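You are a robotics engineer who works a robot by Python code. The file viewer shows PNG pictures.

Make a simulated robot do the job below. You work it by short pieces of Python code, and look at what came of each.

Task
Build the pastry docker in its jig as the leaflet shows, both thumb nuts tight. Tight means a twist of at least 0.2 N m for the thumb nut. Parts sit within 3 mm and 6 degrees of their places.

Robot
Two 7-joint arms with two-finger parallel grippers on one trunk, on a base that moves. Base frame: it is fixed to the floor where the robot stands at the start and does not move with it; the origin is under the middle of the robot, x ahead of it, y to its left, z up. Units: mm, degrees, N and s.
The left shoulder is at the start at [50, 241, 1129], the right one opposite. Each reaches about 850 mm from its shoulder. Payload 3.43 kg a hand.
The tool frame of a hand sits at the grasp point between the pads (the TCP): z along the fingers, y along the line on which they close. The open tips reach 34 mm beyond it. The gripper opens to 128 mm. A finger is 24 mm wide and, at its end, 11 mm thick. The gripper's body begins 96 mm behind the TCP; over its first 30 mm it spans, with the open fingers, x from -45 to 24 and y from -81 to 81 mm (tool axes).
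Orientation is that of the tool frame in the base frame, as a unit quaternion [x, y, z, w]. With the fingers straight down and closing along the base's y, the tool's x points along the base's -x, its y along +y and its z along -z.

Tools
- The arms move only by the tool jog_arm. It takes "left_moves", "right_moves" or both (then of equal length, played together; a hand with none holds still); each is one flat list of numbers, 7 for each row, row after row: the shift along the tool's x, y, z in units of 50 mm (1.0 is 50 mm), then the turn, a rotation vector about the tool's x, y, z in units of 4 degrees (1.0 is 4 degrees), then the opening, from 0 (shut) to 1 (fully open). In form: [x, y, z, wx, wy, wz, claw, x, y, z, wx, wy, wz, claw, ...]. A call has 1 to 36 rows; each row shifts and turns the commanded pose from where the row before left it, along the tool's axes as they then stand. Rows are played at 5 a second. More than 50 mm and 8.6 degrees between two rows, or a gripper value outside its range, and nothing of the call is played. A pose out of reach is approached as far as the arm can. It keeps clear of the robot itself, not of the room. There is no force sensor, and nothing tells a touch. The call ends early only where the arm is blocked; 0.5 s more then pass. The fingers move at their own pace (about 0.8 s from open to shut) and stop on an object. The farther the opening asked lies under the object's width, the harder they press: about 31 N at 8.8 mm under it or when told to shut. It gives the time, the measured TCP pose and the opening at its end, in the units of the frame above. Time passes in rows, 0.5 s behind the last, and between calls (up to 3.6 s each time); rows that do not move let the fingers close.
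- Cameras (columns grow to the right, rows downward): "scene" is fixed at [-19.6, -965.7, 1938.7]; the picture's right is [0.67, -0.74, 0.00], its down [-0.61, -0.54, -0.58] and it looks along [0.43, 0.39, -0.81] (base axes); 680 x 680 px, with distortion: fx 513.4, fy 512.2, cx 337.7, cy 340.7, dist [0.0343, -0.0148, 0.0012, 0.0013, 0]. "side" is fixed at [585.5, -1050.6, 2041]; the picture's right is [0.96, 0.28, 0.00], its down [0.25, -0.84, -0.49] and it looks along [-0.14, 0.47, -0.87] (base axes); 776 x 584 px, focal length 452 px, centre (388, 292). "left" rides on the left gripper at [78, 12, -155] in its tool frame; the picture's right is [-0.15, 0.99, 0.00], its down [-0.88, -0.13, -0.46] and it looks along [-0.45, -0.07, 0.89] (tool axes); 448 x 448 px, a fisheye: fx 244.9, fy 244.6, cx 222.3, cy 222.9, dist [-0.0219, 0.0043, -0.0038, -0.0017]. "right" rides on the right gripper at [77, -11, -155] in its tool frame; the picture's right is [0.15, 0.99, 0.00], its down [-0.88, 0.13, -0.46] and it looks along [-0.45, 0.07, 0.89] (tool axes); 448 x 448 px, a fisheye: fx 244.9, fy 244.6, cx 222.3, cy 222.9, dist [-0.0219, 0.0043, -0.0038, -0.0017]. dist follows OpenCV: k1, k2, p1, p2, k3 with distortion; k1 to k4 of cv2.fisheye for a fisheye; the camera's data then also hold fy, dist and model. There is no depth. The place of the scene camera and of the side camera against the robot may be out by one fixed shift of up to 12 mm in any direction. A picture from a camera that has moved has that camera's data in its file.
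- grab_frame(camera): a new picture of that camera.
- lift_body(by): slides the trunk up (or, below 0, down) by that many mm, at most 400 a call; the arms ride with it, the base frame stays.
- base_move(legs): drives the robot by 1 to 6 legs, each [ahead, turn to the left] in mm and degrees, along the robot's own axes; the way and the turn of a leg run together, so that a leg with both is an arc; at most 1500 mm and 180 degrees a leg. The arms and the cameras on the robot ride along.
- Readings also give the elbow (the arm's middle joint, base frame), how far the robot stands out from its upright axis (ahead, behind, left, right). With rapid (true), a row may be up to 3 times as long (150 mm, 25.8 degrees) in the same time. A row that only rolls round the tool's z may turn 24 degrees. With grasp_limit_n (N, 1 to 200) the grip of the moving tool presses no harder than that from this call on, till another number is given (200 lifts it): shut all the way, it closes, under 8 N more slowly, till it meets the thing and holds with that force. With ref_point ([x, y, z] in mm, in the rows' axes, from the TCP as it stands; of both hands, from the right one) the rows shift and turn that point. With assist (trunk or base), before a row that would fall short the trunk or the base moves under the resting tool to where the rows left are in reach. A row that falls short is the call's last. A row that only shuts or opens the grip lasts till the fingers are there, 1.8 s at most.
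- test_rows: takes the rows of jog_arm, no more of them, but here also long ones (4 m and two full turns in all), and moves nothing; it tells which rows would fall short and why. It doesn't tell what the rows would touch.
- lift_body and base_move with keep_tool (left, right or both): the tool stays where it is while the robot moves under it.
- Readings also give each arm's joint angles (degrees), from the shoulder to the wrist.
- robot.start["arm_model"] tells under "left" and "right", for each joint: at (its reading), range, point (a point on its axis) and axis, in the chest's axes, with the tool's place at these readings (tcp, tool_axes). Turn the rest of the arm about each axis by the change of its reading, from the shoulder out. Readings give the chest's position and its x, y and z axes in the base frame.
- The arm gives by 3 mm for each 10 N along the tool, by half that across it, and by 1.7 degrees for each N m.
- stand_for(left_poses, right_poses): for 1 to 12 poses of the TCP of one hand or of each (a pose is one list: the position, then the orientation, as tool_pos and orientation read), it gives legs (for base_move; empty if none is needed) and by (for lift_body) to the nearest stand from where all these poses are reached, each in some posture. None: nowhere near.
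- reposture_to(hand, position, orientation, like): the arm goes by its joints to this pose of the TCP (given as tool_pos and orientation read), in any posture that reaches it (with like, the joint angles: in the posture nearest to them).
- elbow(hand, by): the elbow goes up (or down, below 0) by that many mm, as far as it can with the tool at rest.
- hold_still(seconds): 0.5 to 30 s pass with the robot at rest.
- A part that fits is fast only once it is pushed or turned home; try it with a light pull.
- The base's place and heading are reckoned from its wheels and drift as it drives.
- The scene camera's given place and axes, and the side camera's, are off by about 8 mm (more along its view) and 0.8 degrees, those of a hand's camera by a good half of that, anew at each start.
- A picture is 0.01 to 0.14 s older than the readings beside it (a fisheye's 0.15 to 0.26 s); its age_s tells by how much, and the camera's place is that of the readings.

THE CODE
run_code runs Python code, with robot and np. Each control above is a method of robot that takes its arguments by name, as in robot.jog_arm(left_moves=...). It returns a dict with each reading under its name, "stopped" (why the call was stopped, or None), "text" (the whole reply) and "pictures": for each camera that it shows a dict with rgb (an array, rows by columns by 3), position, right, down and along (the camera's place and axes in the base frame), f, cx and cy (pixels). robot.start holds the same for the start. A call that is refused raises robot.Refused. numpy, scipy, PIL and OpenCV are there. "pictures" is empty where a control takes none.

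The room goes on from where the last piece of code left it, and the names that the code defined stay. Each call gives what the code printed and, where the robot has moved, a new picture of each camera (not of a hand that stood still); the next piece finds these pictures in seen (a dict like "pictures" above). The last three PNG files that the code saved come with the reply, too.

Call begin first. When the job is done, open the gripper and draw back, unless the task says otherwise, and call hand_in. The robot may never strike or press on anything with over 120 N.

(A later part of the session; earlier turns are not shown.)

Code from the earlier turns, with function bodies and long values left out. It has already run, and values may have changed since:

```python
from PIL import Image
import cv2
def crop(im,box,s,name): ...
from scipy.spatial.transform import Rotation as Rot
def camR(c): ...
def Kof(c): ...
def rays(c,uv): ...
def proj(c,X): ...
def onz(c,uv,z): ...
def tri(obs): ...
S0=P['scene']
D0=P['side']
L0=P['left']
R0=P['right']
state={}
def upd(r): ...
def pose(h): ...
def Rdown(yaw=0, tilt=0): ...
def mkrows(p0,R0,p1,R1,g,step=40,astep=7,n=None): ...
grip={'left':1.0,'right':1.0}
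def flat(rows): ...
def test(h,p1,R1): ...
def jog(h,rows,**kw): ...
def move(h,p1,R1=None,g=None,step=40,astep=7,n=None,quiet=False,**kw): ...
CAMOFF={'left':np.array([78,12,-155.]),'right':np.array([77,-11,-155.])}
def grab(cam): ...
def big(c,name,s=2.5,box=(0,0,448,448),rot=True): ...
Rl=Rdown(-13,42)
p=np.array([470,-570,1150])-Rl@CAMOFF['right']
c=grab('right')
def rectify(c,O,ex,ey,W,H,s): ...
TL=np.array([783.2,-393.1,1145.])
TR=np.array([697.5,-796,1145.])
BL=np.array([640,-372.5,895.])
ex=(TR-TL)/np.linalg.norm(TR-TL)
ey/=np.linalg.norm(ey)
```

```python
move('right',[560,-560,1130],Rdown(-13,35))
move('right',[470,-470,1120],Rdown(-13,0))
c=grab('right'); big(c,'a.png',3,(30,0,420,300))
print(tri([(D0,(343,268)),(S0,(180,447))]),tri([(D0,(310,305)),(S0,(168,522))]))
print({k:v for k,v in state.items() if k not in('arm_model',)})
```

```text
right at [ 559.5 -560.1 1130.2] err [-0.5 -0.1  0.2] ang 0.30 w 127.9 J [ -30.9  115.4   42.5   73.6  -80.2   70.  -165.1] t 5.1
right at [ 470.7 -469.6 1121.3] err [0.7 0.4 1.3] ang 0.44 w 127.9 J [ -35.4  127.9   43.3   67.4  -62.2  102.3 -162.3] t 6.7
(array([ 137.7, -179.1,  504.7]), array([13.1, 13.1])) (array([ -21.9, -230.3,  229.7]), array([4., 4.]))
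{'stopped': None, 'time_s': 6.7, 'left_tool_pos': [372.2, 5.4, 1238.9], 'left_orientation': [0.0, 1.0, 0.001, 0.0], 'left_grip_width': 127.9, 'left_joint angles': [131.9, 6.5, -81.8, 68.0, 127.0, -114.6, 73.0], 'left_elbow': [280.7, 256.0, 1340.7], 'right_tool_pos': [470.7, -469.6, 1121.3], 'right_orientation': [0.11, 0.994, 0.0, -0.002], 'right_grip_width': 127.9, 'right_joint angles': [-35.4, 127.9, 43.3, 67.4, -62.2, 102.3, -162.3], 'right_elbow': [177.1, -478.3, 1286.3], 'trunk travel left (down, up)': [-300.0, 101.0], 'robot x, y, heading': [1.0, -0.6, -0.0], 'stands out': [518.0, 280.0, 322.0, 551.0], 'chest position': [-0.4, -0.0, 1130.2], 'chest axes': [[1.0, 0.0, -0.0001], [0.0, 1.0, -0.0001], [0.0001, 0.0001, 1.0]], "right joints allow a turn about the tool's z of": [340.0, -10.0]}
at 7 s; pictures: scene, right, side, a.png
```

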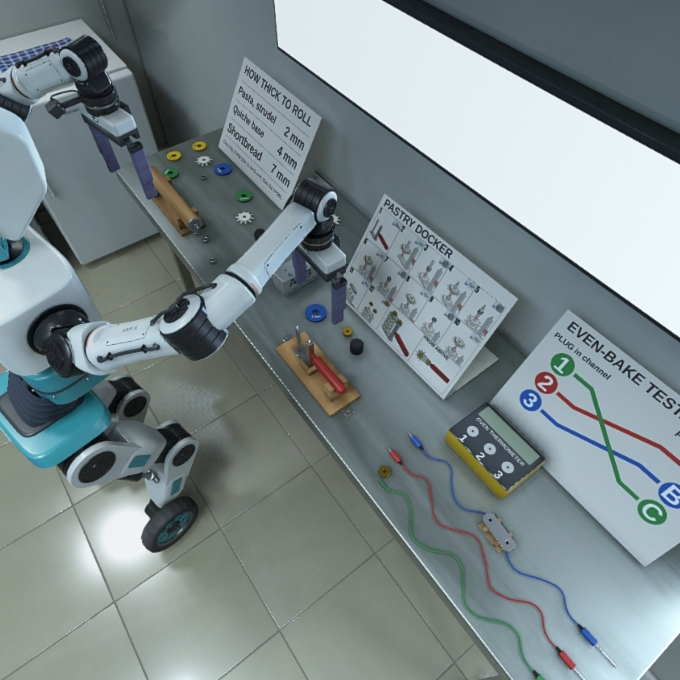

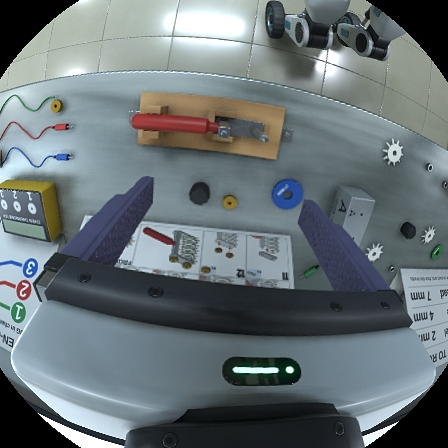

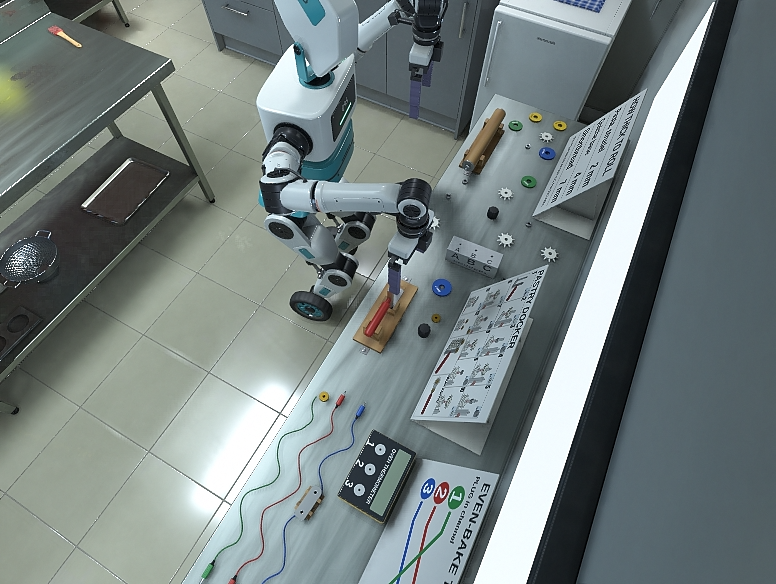

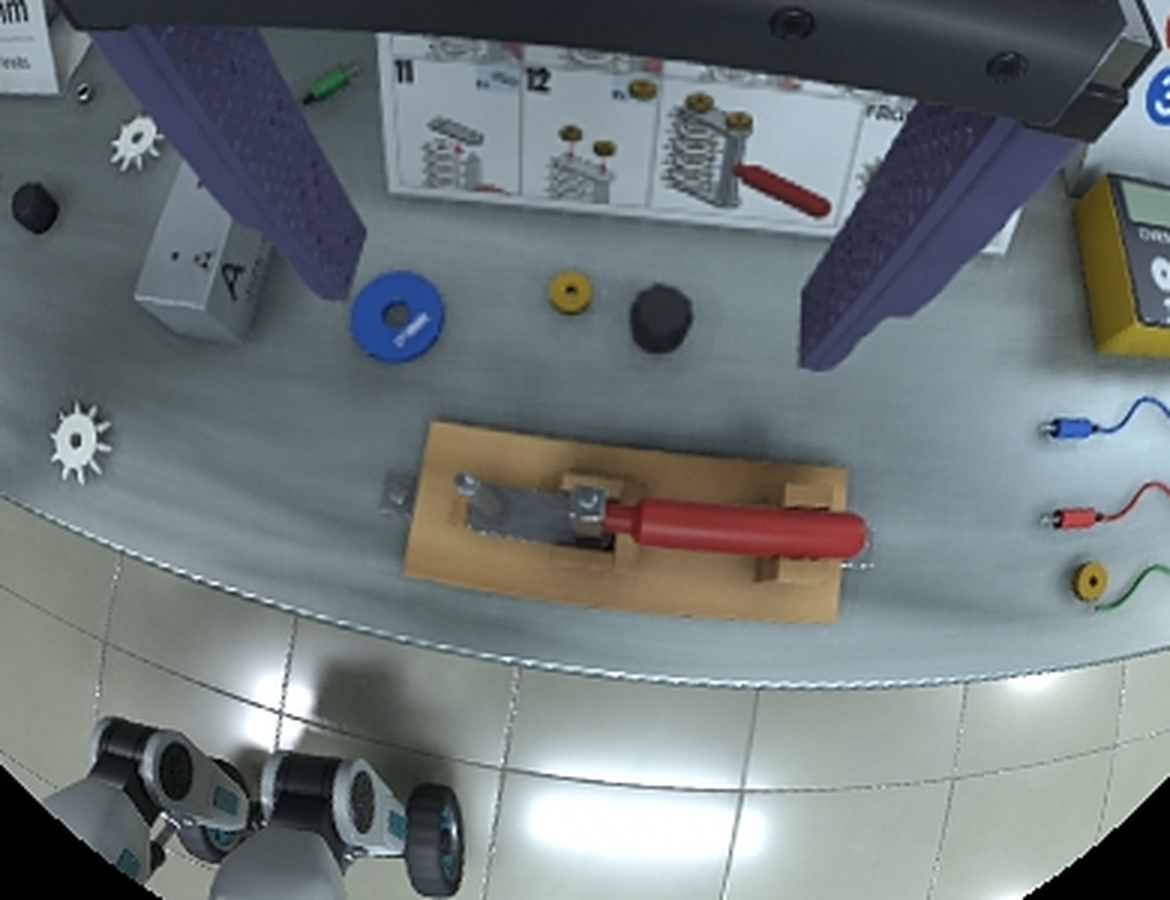

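```python
AM=robot.start['arm_model']
def fk(h,q):
    m=AM[h];R=np.eye(3);t=np.zeros(3);pts=[];axs=[]
    for i in range(7):
        a=np.array(m['axis'][i]);a=a/np.linalg.norm(a);p=np.array(m['point'][i])
        pts.append(R@p+t);axs.append(R@a)
        Ri=Rot.from_rotvec(a*np.radians(q[i]-m['at'][i])).as_matrix()
        t=t+R@(p-Ri@p);R=R@Ri
    return R@np.array(m['tcp'])+t,R@np.array(m['tool_axes']).T,np.array(pts),np.array(axs)
p_,R_,pts_,_=fk('right',state['right_joint angles']);print(p_+state['chest position'],pts_)
print(np.linalg.norm(pts_[3]-pts_[1]),np.linalg.norm(pts_[5]-pts_[3]))
th=np.radians(-12.9);U=np.array([np.cos(th),np.sin(th),0]);V=np.array([-np.sin(th),np.cos(th),0])
def uv(p): return np.array([p@U,p@V,p[2]])
for k,px in dict(s1=(448,196.3),s2=(465,181.5),s3=(528.7,224),s4=(528,146.3),w1=(432.3,222),w2=(505.7,239.5),w3=(505.7,193),w4=(550,253.7),w5=(546.5,136.7),knob=(493,211),nut1=(436,318),nut2=(324,397)).items():
    p=onz(D0,px,900);print(k,p,uv(p))
for k,px in dict(s1=(221,201),s2=(258,213),s3=(221,291),w1=(166.5,198.5),w2=(189,277.5),w3=(257.5,262)).items():
    p=onz(L0,px,892);print(k,p,uv(p))
print('table legs', uv(onz(L0,(368,186),0)),uv(onz(L0,(308,157),0)),uv(onz(R0,(73,110),0)),uv(onz(R0,(340,202),0)))
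print('wheel',onz(c,(275,20),100))
```

```text
[ 469.1 -469.2 1122. ] [[  50.  -176.7    0. ]
 [  50.  -241.1    0. ]
 [  83.1 -314.5   46.5]
 [ 178.4 -477.4  155.6]
 [ 271.5 -487.   185. ]
 [ 470.2 -469.4  227.8]
 [ 470.1 -469.4  172.8]]
310.69433332814776 300.7046307179182
s1 [492.2 -30.9 900. ] [486.6  79.7 900. ]
s2 [532.8  48.5 900. ] [508.5 166.2 900. ]
s3 [762.3 -70.8 900. ] [758.8 101.1 900. ]
s4 [713.4 274.4 900. ] [634.1 426.7 900. ]
w1 [ 467.6 -148.9  900. ] [489.1 -40.8 900. ]
w2 [ 702.  -151.3  900. ] [718.    9.2 900. ]
w3 [672.   36.6 900. ] [646.9 185.7 900. ]
w4 [ 839.7 -166.2  900. ] [855.6  25.4 900. ]
w5 [770.6 341.6 900. ] [674.9 505.  900. ]
knob [644.8 -50.5 900. ] [639.8  94.7 900. ]
nut1 [ 557.3 -475.7  900. ] [ 649.4 -339.3  900. ]
nut2 [ 334.  -775.6  900. ] [ 498.8 -681.5  900. ]
s1 [495.8 -17.7 892. ] [487.2  93.4 892. ]
s2 [537.   61.3 892. ] [509.7 179.7 892. ]
s3 [760.2 -57.8 892. ] [753.9 113.4 892. ]
w1 [ 470.8 -137.6  892. ] [489.6 -29.  892. ]
w2 [ 699.7 -135.3  892. ] [712.2  24.3 892. ]
w3 [674.6  49.7 892. ] [646.5 199.  892. ]
table legs [ 637.6 1103.6    0. ] [513.7 613.6   0. ] [  536.7 -1154.5     0. ] [505.9 615.1   0. ]
wheel [ -69.3 -179.2  100. ]
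at 7 s; pictures: none, as the robot has not moved
```

```python
from scipy.optimize import least_squares
def ik(h,p,R,q0,w=0.02):
    rg=np.array(AM[h]['range']);mid=rg.mean(1);half=(rg[:,1]-rg[:,0])/2
    def f(q):
        pp,RR,_,_=fk(h,q)
        return np.r_[pp-p,Rot.from_matrix(R.T@RR).as_rotvec()*300,((q-mid)/half)**3*w*50]
    s=least_squares(f,np.clip(q0,rg[:,0]+1,rg[:,1]-1),bounds=(rg[:,0],rg[:,1]),max_nfev=40)
    return s.x,np.linalg.norm(s.fun[:6])
PARTS=dict(w1=(490,-30),w2=(713,23),w3=(647,198),w4=(852,38),w5=(672,517),s1=(487,93),s2=(510,180),s3=(754,113),s4=(632,440),ax=(522,-327),nut1=(650,-330),nut2=(500,-674),plate=(603,-898))
def evalstand(bu,bv,hd,zc,h='right',names=None):
    # hd relative to the bench normal
    Rb=Rot.from_euler('z',hd,degrees=True).as_matrix()
    sh=np.array([50,-241 if h=='right' else 241,0]);out=[]
    for k in names or PARTS:
        p=Rb.T@(np.r_[PARTS[k],0]-[bu,bv,0]);d=p-sh
        out.append('%s:%d/%d'%(k,np.hypot(d[0],d[1]),np.degrees(np.arctan2(d[1],d[0]))))
    print((bu,bv,hd),' '.join(out))
for s in [(200,100,0),(200,200,0),(170,100,30),(170,50,45),(130,50,60),(100,0,70),(100,0,90)]: evalstand(*s,1200)
evalstand(200,-100,0,1200);evalstand(200,-100,0,1200,'left')
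```

```text
(200, 100, 0) w1:264/24 w2:491/19 w3:522/40 w4:628/16 w5:781/57 s1:333/44 s2:413/50 s3:564/26 s4:695/56 ax:329/-34 nut1:442/-25 nut2:588/-64 plate:835/-64
(200, 200, 0) w1:240/2 w2:467/7 w3:463/31 w4:607/7 w5:699/52 s1:272/29 s2:341/40 s3:527/16 s4:614/51 ax:394/-46 nut1:493/-35 nut2:680/-68 plate:926/-67
(170, 100, 30) w1:165/-11 w2:393/-14 w3:421/11 w4:532/-16 w5:689/30 s1:233/19 s2:317/26 s3:463/-4 s4:602/30 ax:307/-82 nut1:400/-67 nut2:613/-104 plate:857/-101
(170, 50, 45) w1:126/-19 w2:354/-27 w3:392/1 w4:491/-30 w5:670/18 s1:209/13 s2:297/18 s3:426/-17 s4:584/18 ax:282/-103 nut1:367/-86 nut2:601/-123 plate:844/-119
(130, 50, 60) w1:126/-61 w2:352/-51 w3:361/-21 w4:492/-52 w5:625/0 s1:172/-15 s2:253/-5 s3:414/-40 s4:538/0 ax:339/-122 nut1:416/-106 nut2:661/-138 plate:903/-134
(100, 0, 70) w1:146/-67 w2:374/-61 w3:382/-32 w4:513/-61 w5:642/-10 s1:192/-28 s2:272/-17 s3:436/-50 s4:556/-11 ax:341/-128 nut1:425/-113 nut2:657/-146 plate:900/-143
(100, 0, 90) w1:169/-118 w2:372/-94 w3:339/-64 w4:511/-91 w5:572/-35 s1:152/-73 s2:213/-52 s3:417/-81 s4:486/-36 ax:418/-154 nut1:489/-140 nut2:741/-167 plate:983/-164
(200, -100, 0) w1:392/52 w2:588/38 w3:669/53 w4:711/32 w5:956/63 s1:494/61 s2:582/63 s3:678/42 s4:869/63 ax:272/2 nut1:400/1 nut2:416/-53 plate:659/-57
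(200, -100, 0) w1:294/-35 w2:477/-14 w3:401/8 w4:610/-9 w5:565/41 s1:241/-11 s2:262/8 s3:504/-3 s4:485/38 ax:541/-59 nut1:617/-49 nut2:852/-72 plate:1097/-71
at 7 s; pictures: none, as the robot has not moved
```

```python
print('fridge foot',onz(S0,(78,265),0),uv(onz(S0,(78,265),0)),'cab',onz(D0,(455,140),0),uv(onz(D0,(455,140),0)),uv(onz(D0,(235,50),0)))
r=upd(robot.lift_body(by=65)); print(r['text'])
print(test('left',[270,380,1230],Rdown(30)))
print(test('right',[330,-330,1210],Rdown(-45)))
```

```text
fridge foot [ 469.2 1272.4    0. ] [ 173.3 1345.     0. ] cab [ 358.8 1244.8    0. ] [  71.8 1293.5    0. ] [-1754.8  1355.      0. ]
time_s: 8.0
left_tool_pos: [373.2, 4.9, 1302.1]
left_orientation: [0.0, 1.0, 0.001, 0.0]
left_grip_width: 127.9
left_joint angles: [131.8, 6.5, -81.7, 68.0, 126.9, -114.7, 73.0]
left_elbow: [279.3, 253.0, 1403.2]
right_tool_pos: [470.3, -469.2, 1184.1]
right_orientation: [0.111, 0.994, 0.001, -0.002]
right_grip_width: 127.9
right_joint angles: [-36.0, 127.7, 44.1, 67.3, -62.7, 102.5, -162.1]
right_elbow: [183.2, -477.3, 1347.4]
trunk travel left (down, up): [-365.0, 36.0]
robot x, y, heading: [1.0, -0.6, -0.0]
stands out: [518.0, 280.0, 322.0, 551.0]
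chest position: [-0.4, -0.4, 1193.9]
chest axes: [[1.0, 0.0, -0.0002], [0.0, 1.0, 0.0001], [0.0002, -0.0001, 1.0]]
left hand would fall short: row 7 (row 7: joint 1, 6 at its end (1 is at the shoulder); short by 48.0 mm and 3.0 degrees; another posture of the arm reaches the last pose; with assist the robot looks for a place from which the rows are in reach)
every row is in reach
at 8 s; pictures: scene, right, left, side
```

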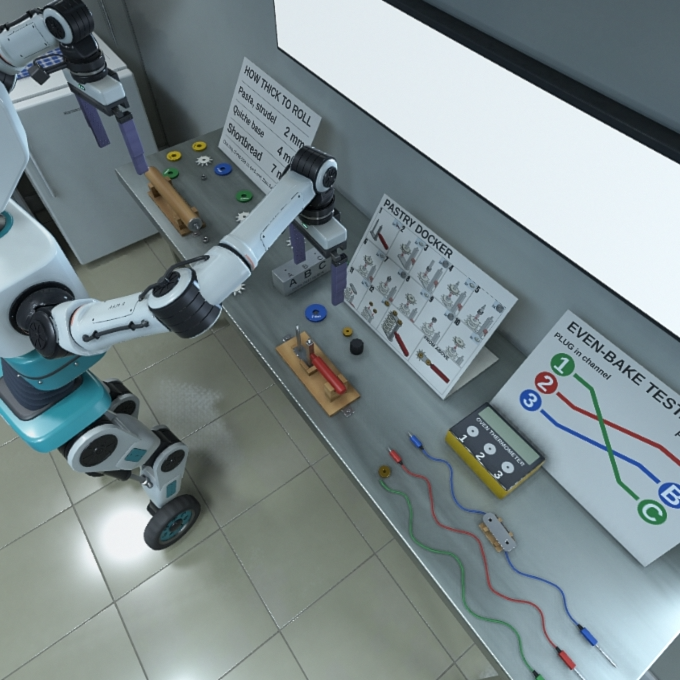

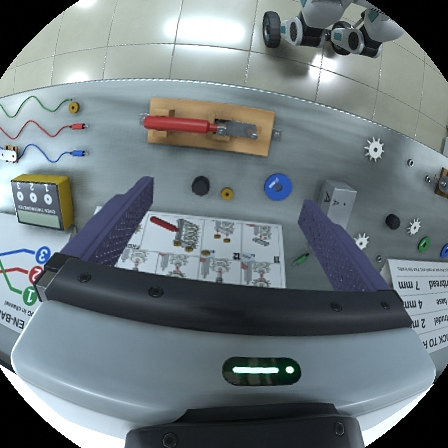

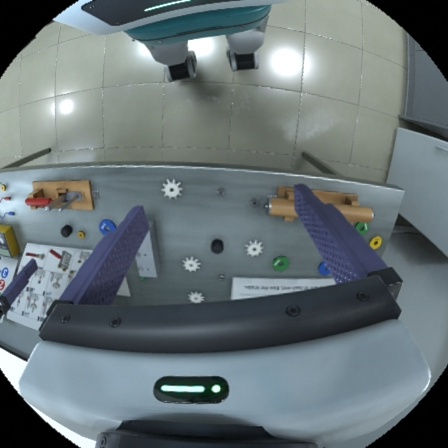

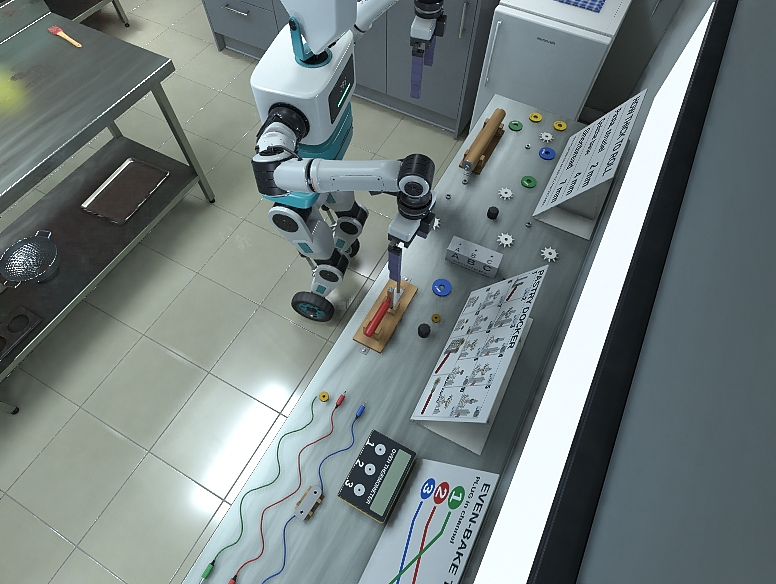

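```python
move('right',[330,-330,1210],Rdown(-45))
ch=np.array(state['chest position'])
for q0 in ([0,120,-40,100,40,100,140],[0,120,-40,100,-140,-100,-40]):
    q,e=ik('left',np.array([270,420,1190.])-ch,Rdown(60),np.array(q0,float));print(q,e)
q,e=ik('left',np.array([270,420,1190.])-ch,Rdown(60),np.array([0,120,-40,100,40,100,140.]))
try:
    r=upd(robot.reposture_to(hand='left',position=[270,420,1190],orientation=list(Rot.from_matrix(Rdown(60)).as_quat()),like=list(q)));print(r['text'])
except robot.Refused as e: print('refused',e)
```

```text
right at [ 329.5 -331.2 1211.9] err [-0.5 -1.2  1.9] ang 0.52 w 127.9 J [ -9.9 121.7  41.8 109.1 -50.1 103.8 -96.3] t 9.5
[  0.5 147.  -49.8  88.1  -3.6  80.3 172. ] 201.3707769468915
[ -25.   147.   -49.6   58.3 -164.  -103.6    3.5] 214.51953484605713
refused it found no way there; nothing moved
at 9 s; pictures: scene, right, side
```

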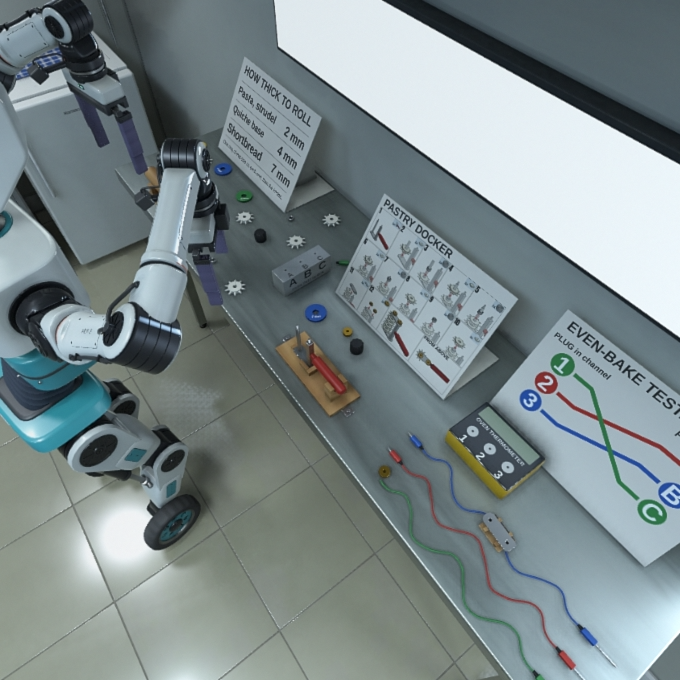

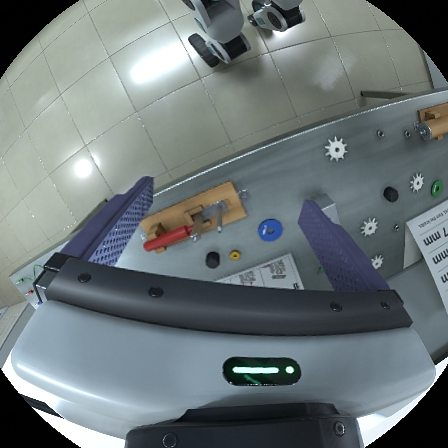

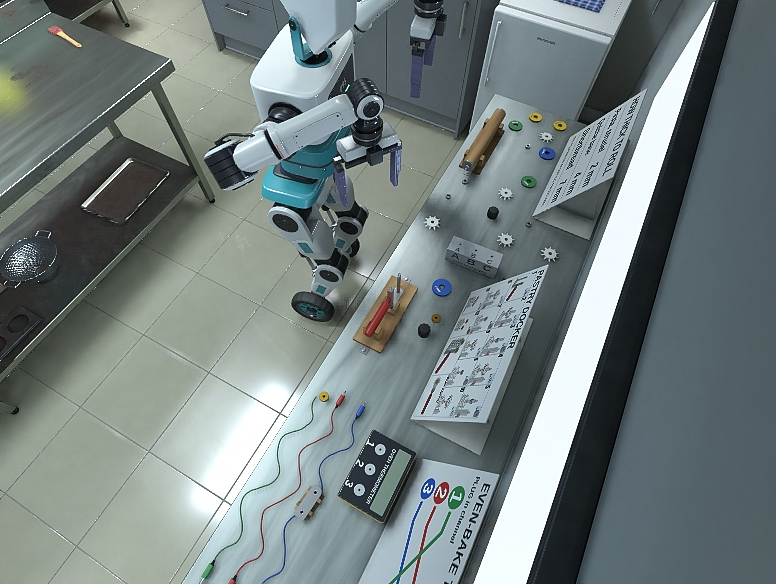

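```python
tp=np.array([300,380,1200.])
q,e=ik('left',tp-ch,Rdown(45),np.array([-10,122,42,109,130,-104,84.]));print(q,e)
try:
    r=upd(robot.reposture_to(hand='left',position=list(tp),orientation=list(Rot.from_matrix(Rdown(45)).as_quat()),like=list(q)));print(r['text'])
except robot.Refused as e: print('refused',e)
```

```text
[  12.4  123.7   14.1  111.8  131.7 -100.1   71.2] 0.003208082367274273
refused it found no way there; nothing moved
at 9 s; pictures: scene, side
```

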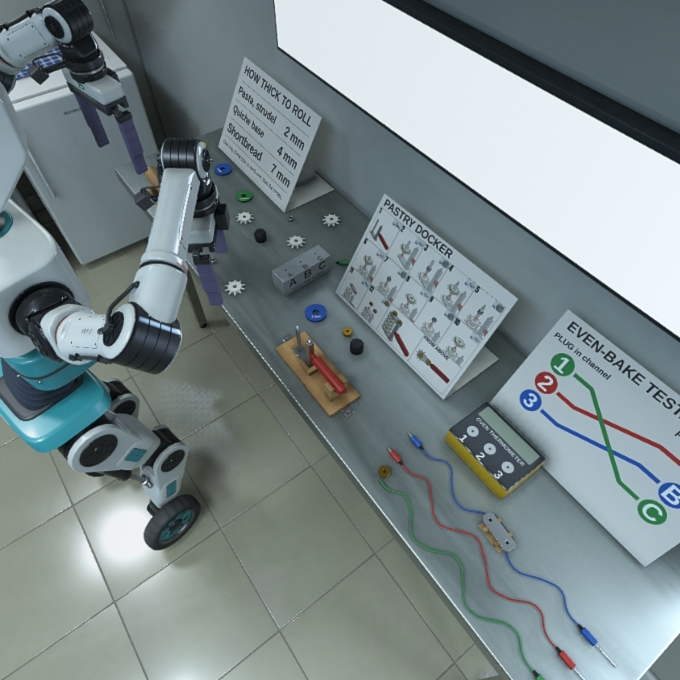

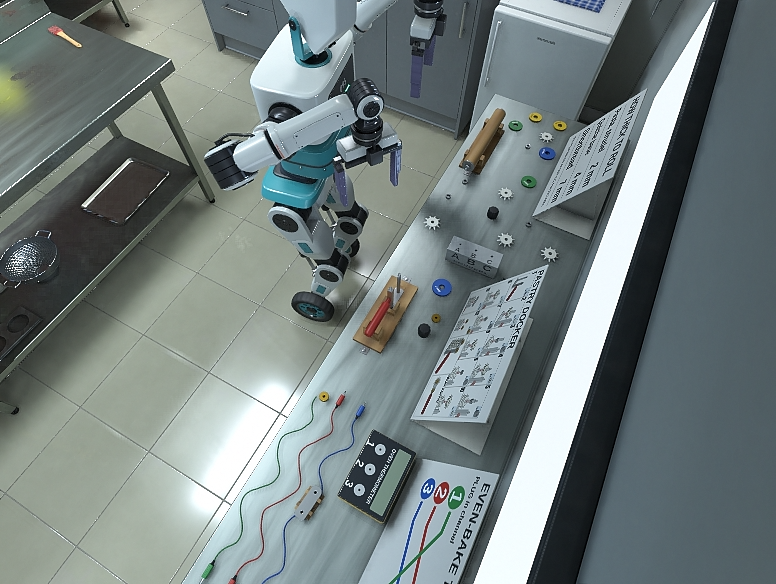

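```python
for tp,yw in [([330,330,1130],45),([330,380,1150],30),([300,300,1150],0),([350,420,1130],45),([380,300,1150],45)]:
    print(tp,test('left',tp,Rdown(yw)))
```

```text
[330, 330, 1130] every row is in reach
[330, 380, 1150] every row is in reach
[300, 300, 1150] every row is in reach
[350, 420, 1130] every row is in reach
[380, 300, 1150] every row is in reach
at 9 s; pictures: scene, side
```

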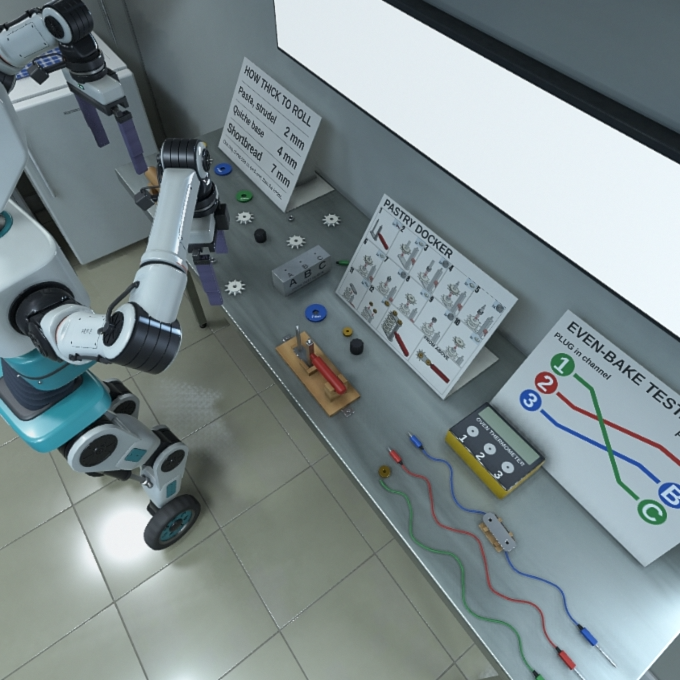

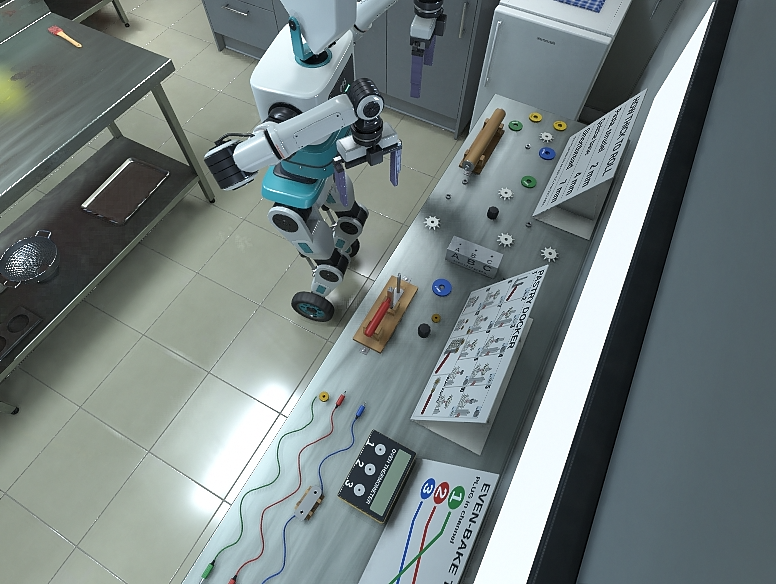

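```python
move('left',[310,390,1150],Rdown(30))
r=upd(robot.base_move(legs=[[0,60],[200,0],[0,-61],[90,0]]));print(r['text'])
```

```text
left at [ 310.7  389.1 1150.9] err [ 0.7 -0.9  0.9] ang 0.52 w 127.9 J [ 149.6   80.9 -114.9  116.5  114.5 -115.8   69. ] t 12.1
time_s: 19.6
left_tool_pos: [515.6, 548.4, 1149.9]
left_orientation: [-0.245, 0.97, 0.001, -0.002]
left_grip_width: 127.9
left_joint angles: [153.7, 80.2, -119.5, 116.3, 114.8, -115.1, 68.7]
left_elbow: [296.4, 708.1, 1250.8]
right_tool_pos: [519.6, -171.8, 1210.0]
right_orientation: [0.395, 0.919, -0.001, -0.001]
right_grip_width: 127.9
right_joint angles: [-10.8, 121.4, 42.9, 108.5, -50.0, 104.4, -96.0]
right_elbow: [280.8, -330.9, 1359.2]
trunk travel left (down, up): [-364.0, 37.0]
robot x, y, heading: [189.8, 166.7, -1.2]
stands out: [401.0, 280.0, 608.0, 572.0]
chest position: [195.8, 165.6, 1192.3]
chest axes: [[0.9998, -0.022, -0.0035], [0.022, 0.9998, 0.0], [0.0035, 0.0, 1.0]]
at 20 s; pictures: scene, right, left, side
```

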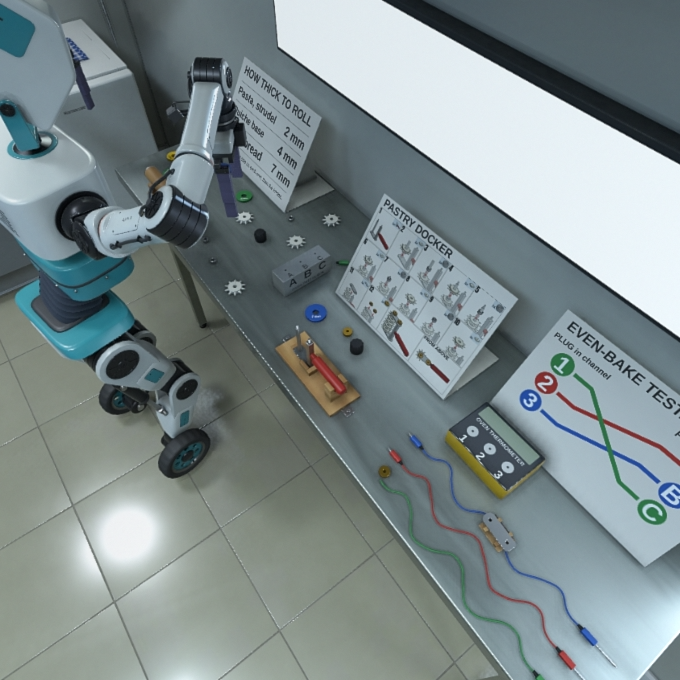

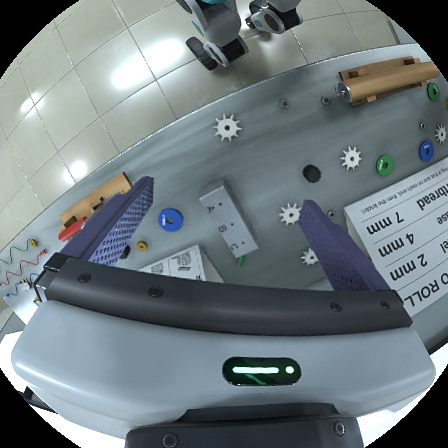

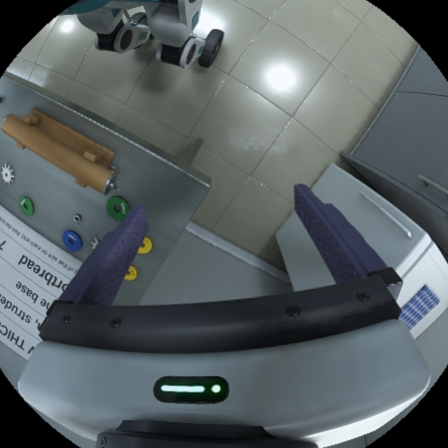

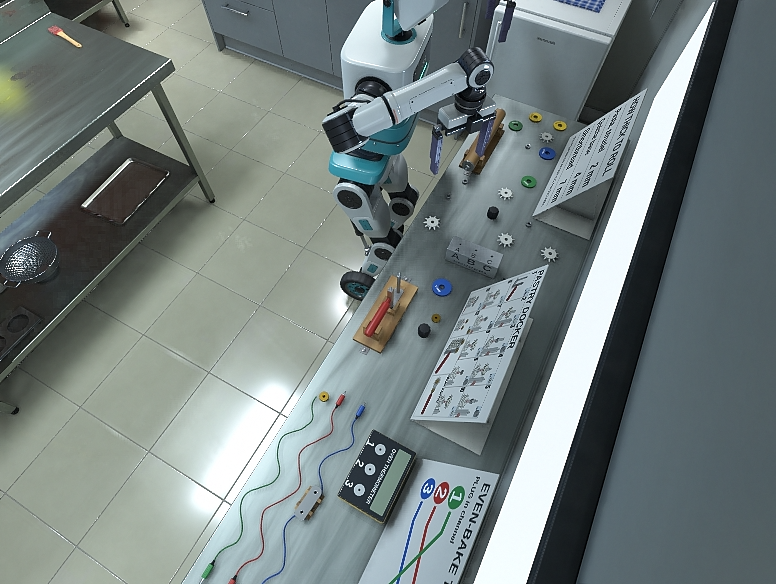

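```python
print(uv(onz(D0,(418,128),1000)),uv(onz(D0,(393,160),880)),uv(onz(S0,(133,268),1000)),uv(onz(S0,(133,315),880)))
evalstand(221,220,12,0);evalstand(221,220,18,0)
r=upd(robot.base_move(legs=[[75,3]]));print(r['text'])
r=upd(robot.hold_still(seconds=2));print(r['text'])
```

```text
[ 299.9  213.2 1000. ] [239.7 153.  880. ] [ 292.7   75.9 1000. ] [239.8  46.8 880. ]
(221, 220, 12) w1:171/-20 w2:394/-7 w3:385/19 w4:533/-7 w5:629/44 s1:193/18 s2:265/32 s3:449/3 s4:543/42 ax:379/-69 nut1:462/-56 nut2:692/-86 plate:936/-84
(221, 220, 18) w1:151/-31 w2:370/-15 w3:359/14 w4:509/-14 w5:607/39 s1:168/13 s2:240/28 s3:424/-3 s4:521/38 ax:378/-79 nut1:455/-65 nut2:698/-95 plate:940/-91
time_s: 20.9
left_tool_pos: [566.2, 564.4, 1149.9]
left_orientation: [-0.27, 0.963, -0.001, 0.001]
left_grip_width: 127.9
left_joint angles: [153.7, 80.3, -119.5, 116.4, 114.8, -115.1, 68.7]
left_elbow: [343.8, 714.7, 1251.0]
right_tool_pos: [607.8, -155.4, 1211.4]
right_orientation: [0.371, 0.929, 0.0, 0.001]
right_grip_width: 127.9
right_joint angles: [-10.7, 121.3, 42.9, 108.6, -50.1, 104.3, -95.9]
right_elbow: [379.5, -328.9, 1361.3]
trunk travel left (down, up): [-364.0, 37.0]
robot x, y, heading: [269.5, 166.9, 1.7]
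stands out: [398.0, 280.0, 608.0, 572.0]
chest position: [268.0, 165.9, 1193.7]
chest axes: [[0.9996, 0.0284, -0.0006], [-0.0284, 0.9996, 0.0], [0.0006, 0.0001, 1.0]]
time_s: 22.9
left_tool_pos: [566.1, 564.3, 1150.2]
left_orientation: [-0.27, 0.963, -0.001, 0.001]
left_grip_width: 127.9
left_joint angles: [153.7, 80.3, -119.5, 116.4, 114.8, -115.1, 68.7]
left_elbow: [343.8, 714.7, 1251.0]
right_tool_pos: [607.7, -155.4, 1211.6]
right_orientation: [0.371, 0.929, 0.001, 0.002]
right_grip_width: 127.9
right_joint angles: [-10.7, 121.3, 42.9, 108.6, -50.1, 104.3, -95.9]
right_elbow: [378.9, -330.2, 1359.9]
trunk travel left (down, up): [-364.0, 37.0]
robot x, y, heading: [269.9, 166.9, 1.7]
stands out: [397.0, 280.0, 608.0, 572.0]
chest position: [267.8, 165.9, 1193.8]
chest axes: [[0.9996, 0.0285, 0.0], [-0.0285, 0.9996, 0.0], [0.0, 0.0, 1.0]]
at 23 s; pictures: scene, right, left, side
```

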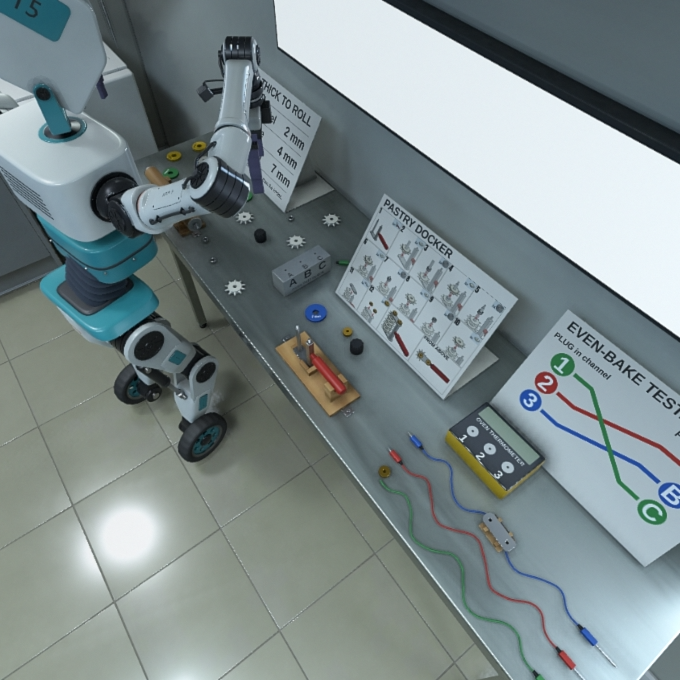

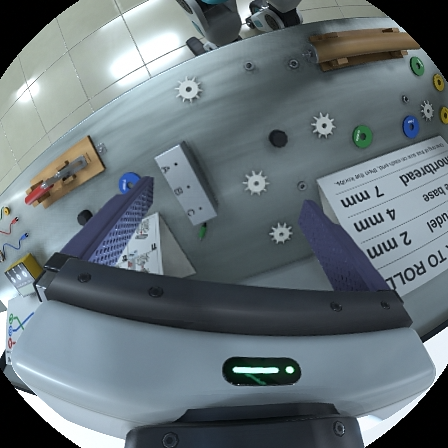

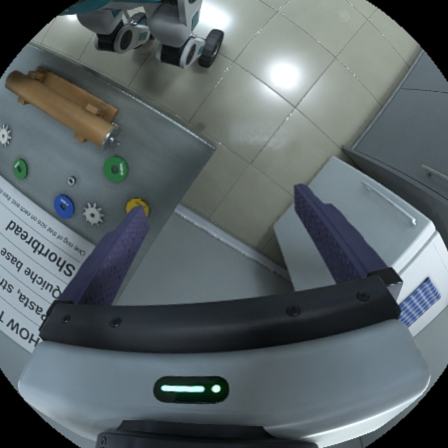

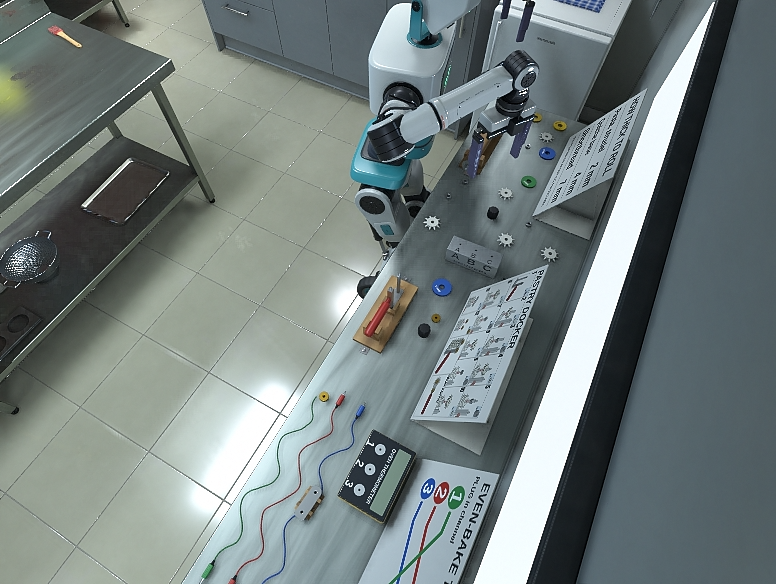

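```python
print(uv(np.array([268,166,0.])))
for hd in (-6,-3,0,3,20,25): evalstand(224,222,hd,0)
def ikstand(bu,bv,hd,k,z,yawb,q0=None,zc=1194):
    Rb=Rot.from_euler('z',hd,degrees=True).as_matrix()
    p=Rb.T@(np.r_[PARTS[k],z]-[bu,bv,zc]);R=Rb.T@Rdown(yawb)
    return ik('right',p,R,np.array(q0 or [-10,120,42,100,-50,100,-60.]))
for hd,ks in ((-2,['w1','s1','s2','w2','w3','s3','w4']),(23,['w4','s4','w5'])):
    for k in ks: print(hd,k,*ikstand(224,222,hd,k,920,-30))
    for z in (960,1060): print(hd,'ax',z,*ikstand(224,222,hd,'ax',z,-90))
```

```text
[224.2 221.6   0. ]
(224, 222, -6) w1:241/4 w2:466/11 w3:455/35 w4:606/11 w5:686/57 s1:265/31 s2:330/43 s3:523/21 s4:601/56 ax:408/-42 nut1:505/-31 nut2:697/-62 plate:944/-61
(224, 222, -3) w1:228/0 w2:453/8 w3:443/32 w4:593/8 w5:677/55 s1:252/29 s2:319/41 s3:510/18 s4:591/54 ax:401/-46 nut1:496/-35 nut2:694/-66 plate:940/-65
(224, 222, 0) w1:216/-2 w2:441/5 w3:431/30 w4:580/5 w5:667/53 s1:240/27 s2:308/40 s3:497/15 s4:582/52 ax:395/-51 nut1:487/-39 nut2:692/-70 plate:938/-69
(224, 222, 3) w1:203/-6 w2:428/2 w3:419/27 w4:568/2 w5:657/51 s1:228/25 s2:297/38 s3:484/12 s4:572/49 ax:390/-55 nut1:480/-43 nut2:691/-75 plate:937/-73
(224, 222, 20) w1:143/-37 w2:359/-18 w3:347/12 w4:499/-17 w5:596/37 s1:155/11 s2:229/26 s3:412/-5 s4:510/36 ax:379/-83 nut1:453/-69 nut2:702/-97 plate:944/-94
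(224, 222, 25) w1:130/-49 w2:341/-25 w3:325/7 w4:481/-23 w5:576/33 s1:134/5 s2:208/23 s3:392/-12 s4:490/32 ax:382/-91 nut1:451/-76 nut2:710/-104 plate:951/-100
-2 w1 [-44.3 127.3  28.6 143.8 -91.2  56.5 -74.9] 0.010576107941500634
-2 s1 [-66.  147.   58.2 139.7 -90.3  62.4 -50.9] 7.849284161803021
-2 s2 [-66.  147.   62.7 135.1 -85.4  58.8 -55.5] 72.21314723137714
-2 w2 [ -66.   147.    50.1   96.5  -71.1   61.4 -100.1] 16.33853348183324
-2 w3 [-66.  147.   60.6 116.9 -79.1  56.6 -75.3] 104.34712873211151
-2 s3 [-66.  147.   55.   99.5 -73.   57.5 -95. ] 87.71553637098275
-2 w4 [ -66.   147.    49.6   84.1  -66.4   56.2 -112.7] 105.5553520610295
-2 ax 960 [ 17.3 111.8 -35.6 105.9 -73.4  68.9 -89.1] 0.0005570441101971313
-2 ax 1060 [ 21.9 116.5 -25.7 102.7 -66.3  83.5 -91.5] 0.03385833293191709
23 w4 [ -57.9  132.8   28.7   81.1  -59.4   60.5 -113.1] 0.007380368510606593
23 s4 [-66.  147.   61.5 114.2 -78.2  53.4 -52.6] 151.19030744608654
23 w5 [-66.  147.   61.8 109.7 -77.   49.3 -57. ] 212.6347147243015
23 ax 960 [ -61.3   37.5   89.5  110.5 -106.3  113.5 -102.4] 0.005592797907939302
23 ax 1060 [  74.7  143.5  -71.2  107.2  -75.4   95.3 -100.6] 0.018064654226437268
at 23 s; pictures: none, as the robot has not moved
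```

```python
for hd,ks in ((-1,['w1','s1','s2','w2','w3','s3','w4','s4']),(22,['w4','s4','w5'])):
    for k in ks: print(hd,k,*ikstand(224,222,hd,k,920,-30,[120,30,-100,100,-50,90,-60]))
    for z in (960,1060): print(hd,'ax',z,*ikstand(224,222,hd,'ax',z,-90,[140,60,-100,100,-50,90,-60]))
```

```text
-1 w1 [ 87.   71.  -97.2 144.  -98.4  85.  -77.6] 2.490611512536851
-1 s1 [  95.4   38.  -104.7  139.7  -95.9   79.4  -49.3] 0.008328655143606372
-1 s2 [  97.8   18.7 -104.7  125.6  -91.    75.8  -45. ] 0.002647151680568812
-1 w2 [  92.5   38.8 -100.3   93.6  -88.6   81.2  -96.5] 0.000913314503284691
-1 w3 [  94.9   15.1 -102.6   96.2  -86.4   78.3  -70.8] 0.0009733082089434395
-1 s3 [  92.3   20.7 -100.7   76.6  -85.6   80.9  -95.6] 0.0011428810804136953
-1 w4 [  88.3   13.1  -96.    40.4  -86.2   84.6 -123.8] 0.003980178660115472
-1 s4 [ 83.8 -23.  -90.   57.3 -96.4  85.7 -70.7] 27.702769624808152
-1 ax 960 [ 64.3 102.7 -68.8 106.5 -85.8  84.7 -86.4] 0.008808696979289078
-1 ax 1060 [ 67.8 100.6 -52.8 103.2 -82.4 104.  -86.1] 0.003928310480498162
22 w4 [  88.5   58.7  -94.7   80.   -89.7   83.9 -106.7] 0.0013109986860124294
22 s4 [  92.7    1.6 -100.7   76.5  -84.8   80.3  -53.8] 0.008231801261097902
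22 w5 [ 87.5 -17.5 -95.1  37.9 -88.   85.4 -72.6] 0.013660982791449113
22 ax 960 [  59.8  141.5  -87.7  110.6  -72.9   66.4 -102. ] 0.00684733852784773
22 ax 1060 [  72.   142.7  -70.7  107.4  -74.    93.4 -100.4] 0.005833855665462604
at 23 s; pictures: none, as the robot has not moved
```

```python
r=upd(robot.base_move(legs=[[0,-16.5]]))
r=upd(robot.hold_still(seconds=1.5));print(r['text'])
def toch(p,R):
    C=np.array(state['chest axes']).T
    return C.T@(np.array(p,float)-state['chest position']),C.T@R
tp=U*520+V*(-150)+[0,0,1130];Rt=Rdown(-13-45)
q,e=ik('right',*toch(tp,Rt),np.array([80,80,-70,110,-85,100,-80.]));print(tp,q,e)
```

```text
time_s: 25.9
left_tool_pos: [666.6, 465.8, 1149.3]
left_orientation: [-0.131, 0.991, -0.001, 0.001]
left_grip_width: 127.9
left_joint angles: [153.7, 80.4, -119.4, 116.5, 114.8, -115.2, 68.7]
left_elbow: [492.5, 668.7, 1248.7]
right_tool_pos: [504.1, -236.5, 1210.6]
right_orientation: [0.498, 0.867, 0.0, 0.002]
right_grip_width: 127.9
right_joint angles: [-10.8, 121.4, 42.9, 108.6, -50.1, 104.3, -96.0]
right_elbow: [235.1, -341.7, 1359.6]
trunk travel left (down, up): [-364.0, 37.0]
robot x, y, heading: [266.1, 165.3, -14.6]
stands out: [397.0, 280.0, 609.0, 572.0]
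chest position: [267.8, 165.9, 1193.8]
chest axes: [[0.9678, -0.2518, 0.0], [0.2518, 0.9678, 0.0], [0.0, 0.0, 1.0]]
[ 473.4 -262.3 1130. ] [123.3  80.8 -89.4 121.7 -66.3 115.  -90.3] 0.004879144033676838
at 26 s; pictures: scene, right, left, side
```

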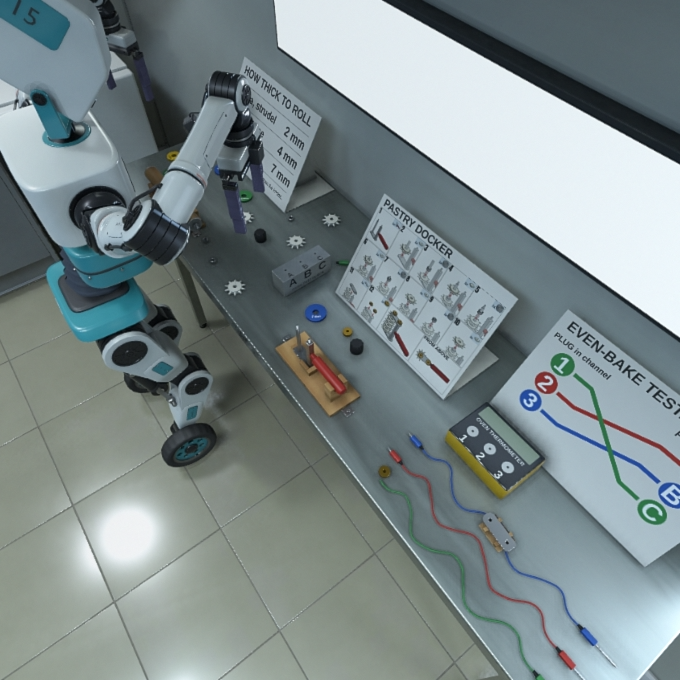

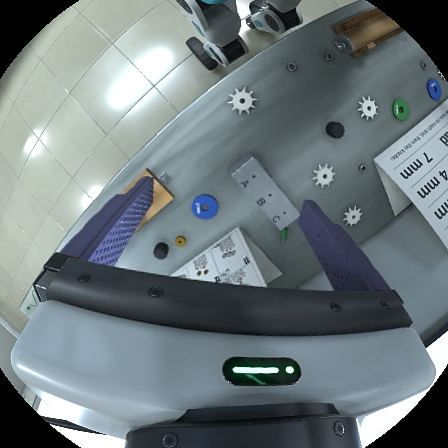

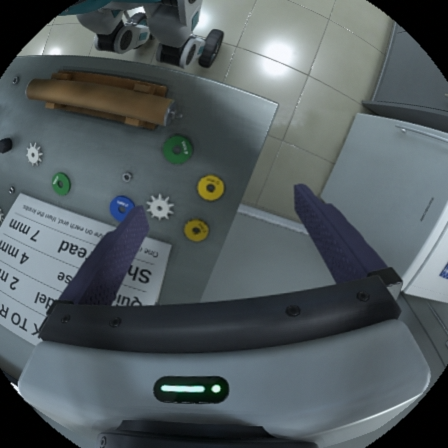

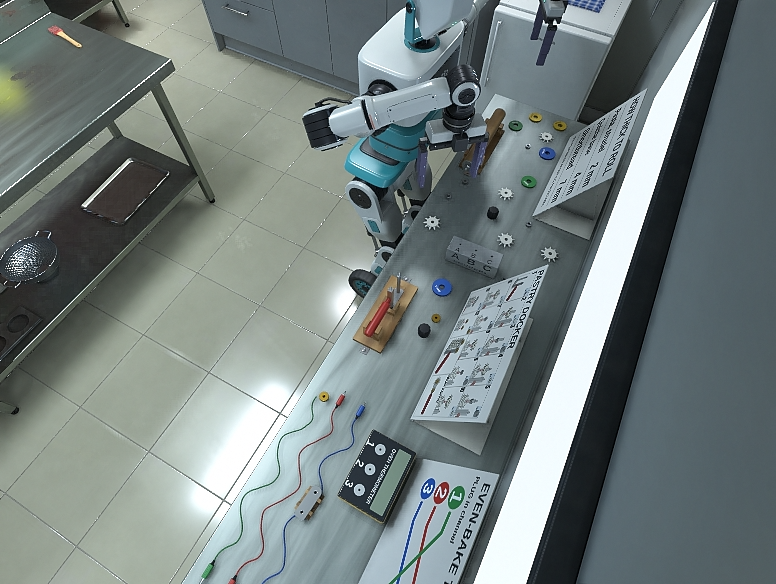

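```python
tp=U*570+V*(-20)+[0,0,1100];Rt=Rdown(-13-45)
q,e=ik('right',*toch(tp,Rt),np.array([90,70,-80,110,-85,100,-80.]));print(tp,q,e)
try:
    r=upd(robot.reposture_to(hand='right',position=list(tp),orientation=list(Rot.from_matrix(Rt).as_quat()),like=list(q)));print(r['text'])
except robot.Refused as e: print('refused',e)
```

```text
[ 551.1 -146.7 1100. ] [120.4  57.2 -96.1 121.1 -65.8  98.1 -71.8] 0.03053886442533532
time_s: 30.6
left_tool_pos: [666.6, 465.9, 1149.5]
left_orientation: [-0.131, 0.991, -0.001, 0.001]
left_grip_width: 127.9
left_joint angles: [152.7, 80.4, -118.2, 116.4, 114.8, -115.5, 68.8]
left_elbow: [489.6, 669.7, 1247.2]
right_tool_pos: [551.2, -147.0, 1101.4]
right_orientation: [0.484, 0.875, -0.001, 0.002]
right_grip_width: 127.9
right_joint angles: [117.3, 57.4, -92.2, 121.1, -66.6, 100.1, -71.2]
right_elbow: [350.3, -362.2, 1277.8]
trunk travel left (down, up): [-364.0, 37.0]
robot x, y, heading: [266.1, 165.3, -14.6]
stands out: [418.0, 280.0, 608.0, 552.0]
chest position: [267.8, 166.0, 1193.2]
chest axes: [[0.9678, -0.2518, 0.0001], [0.2518, 0.9678, -0.0001], [0.0, 0.0001, 1.0]]
at 31 s; pictures: scene, right, side
```

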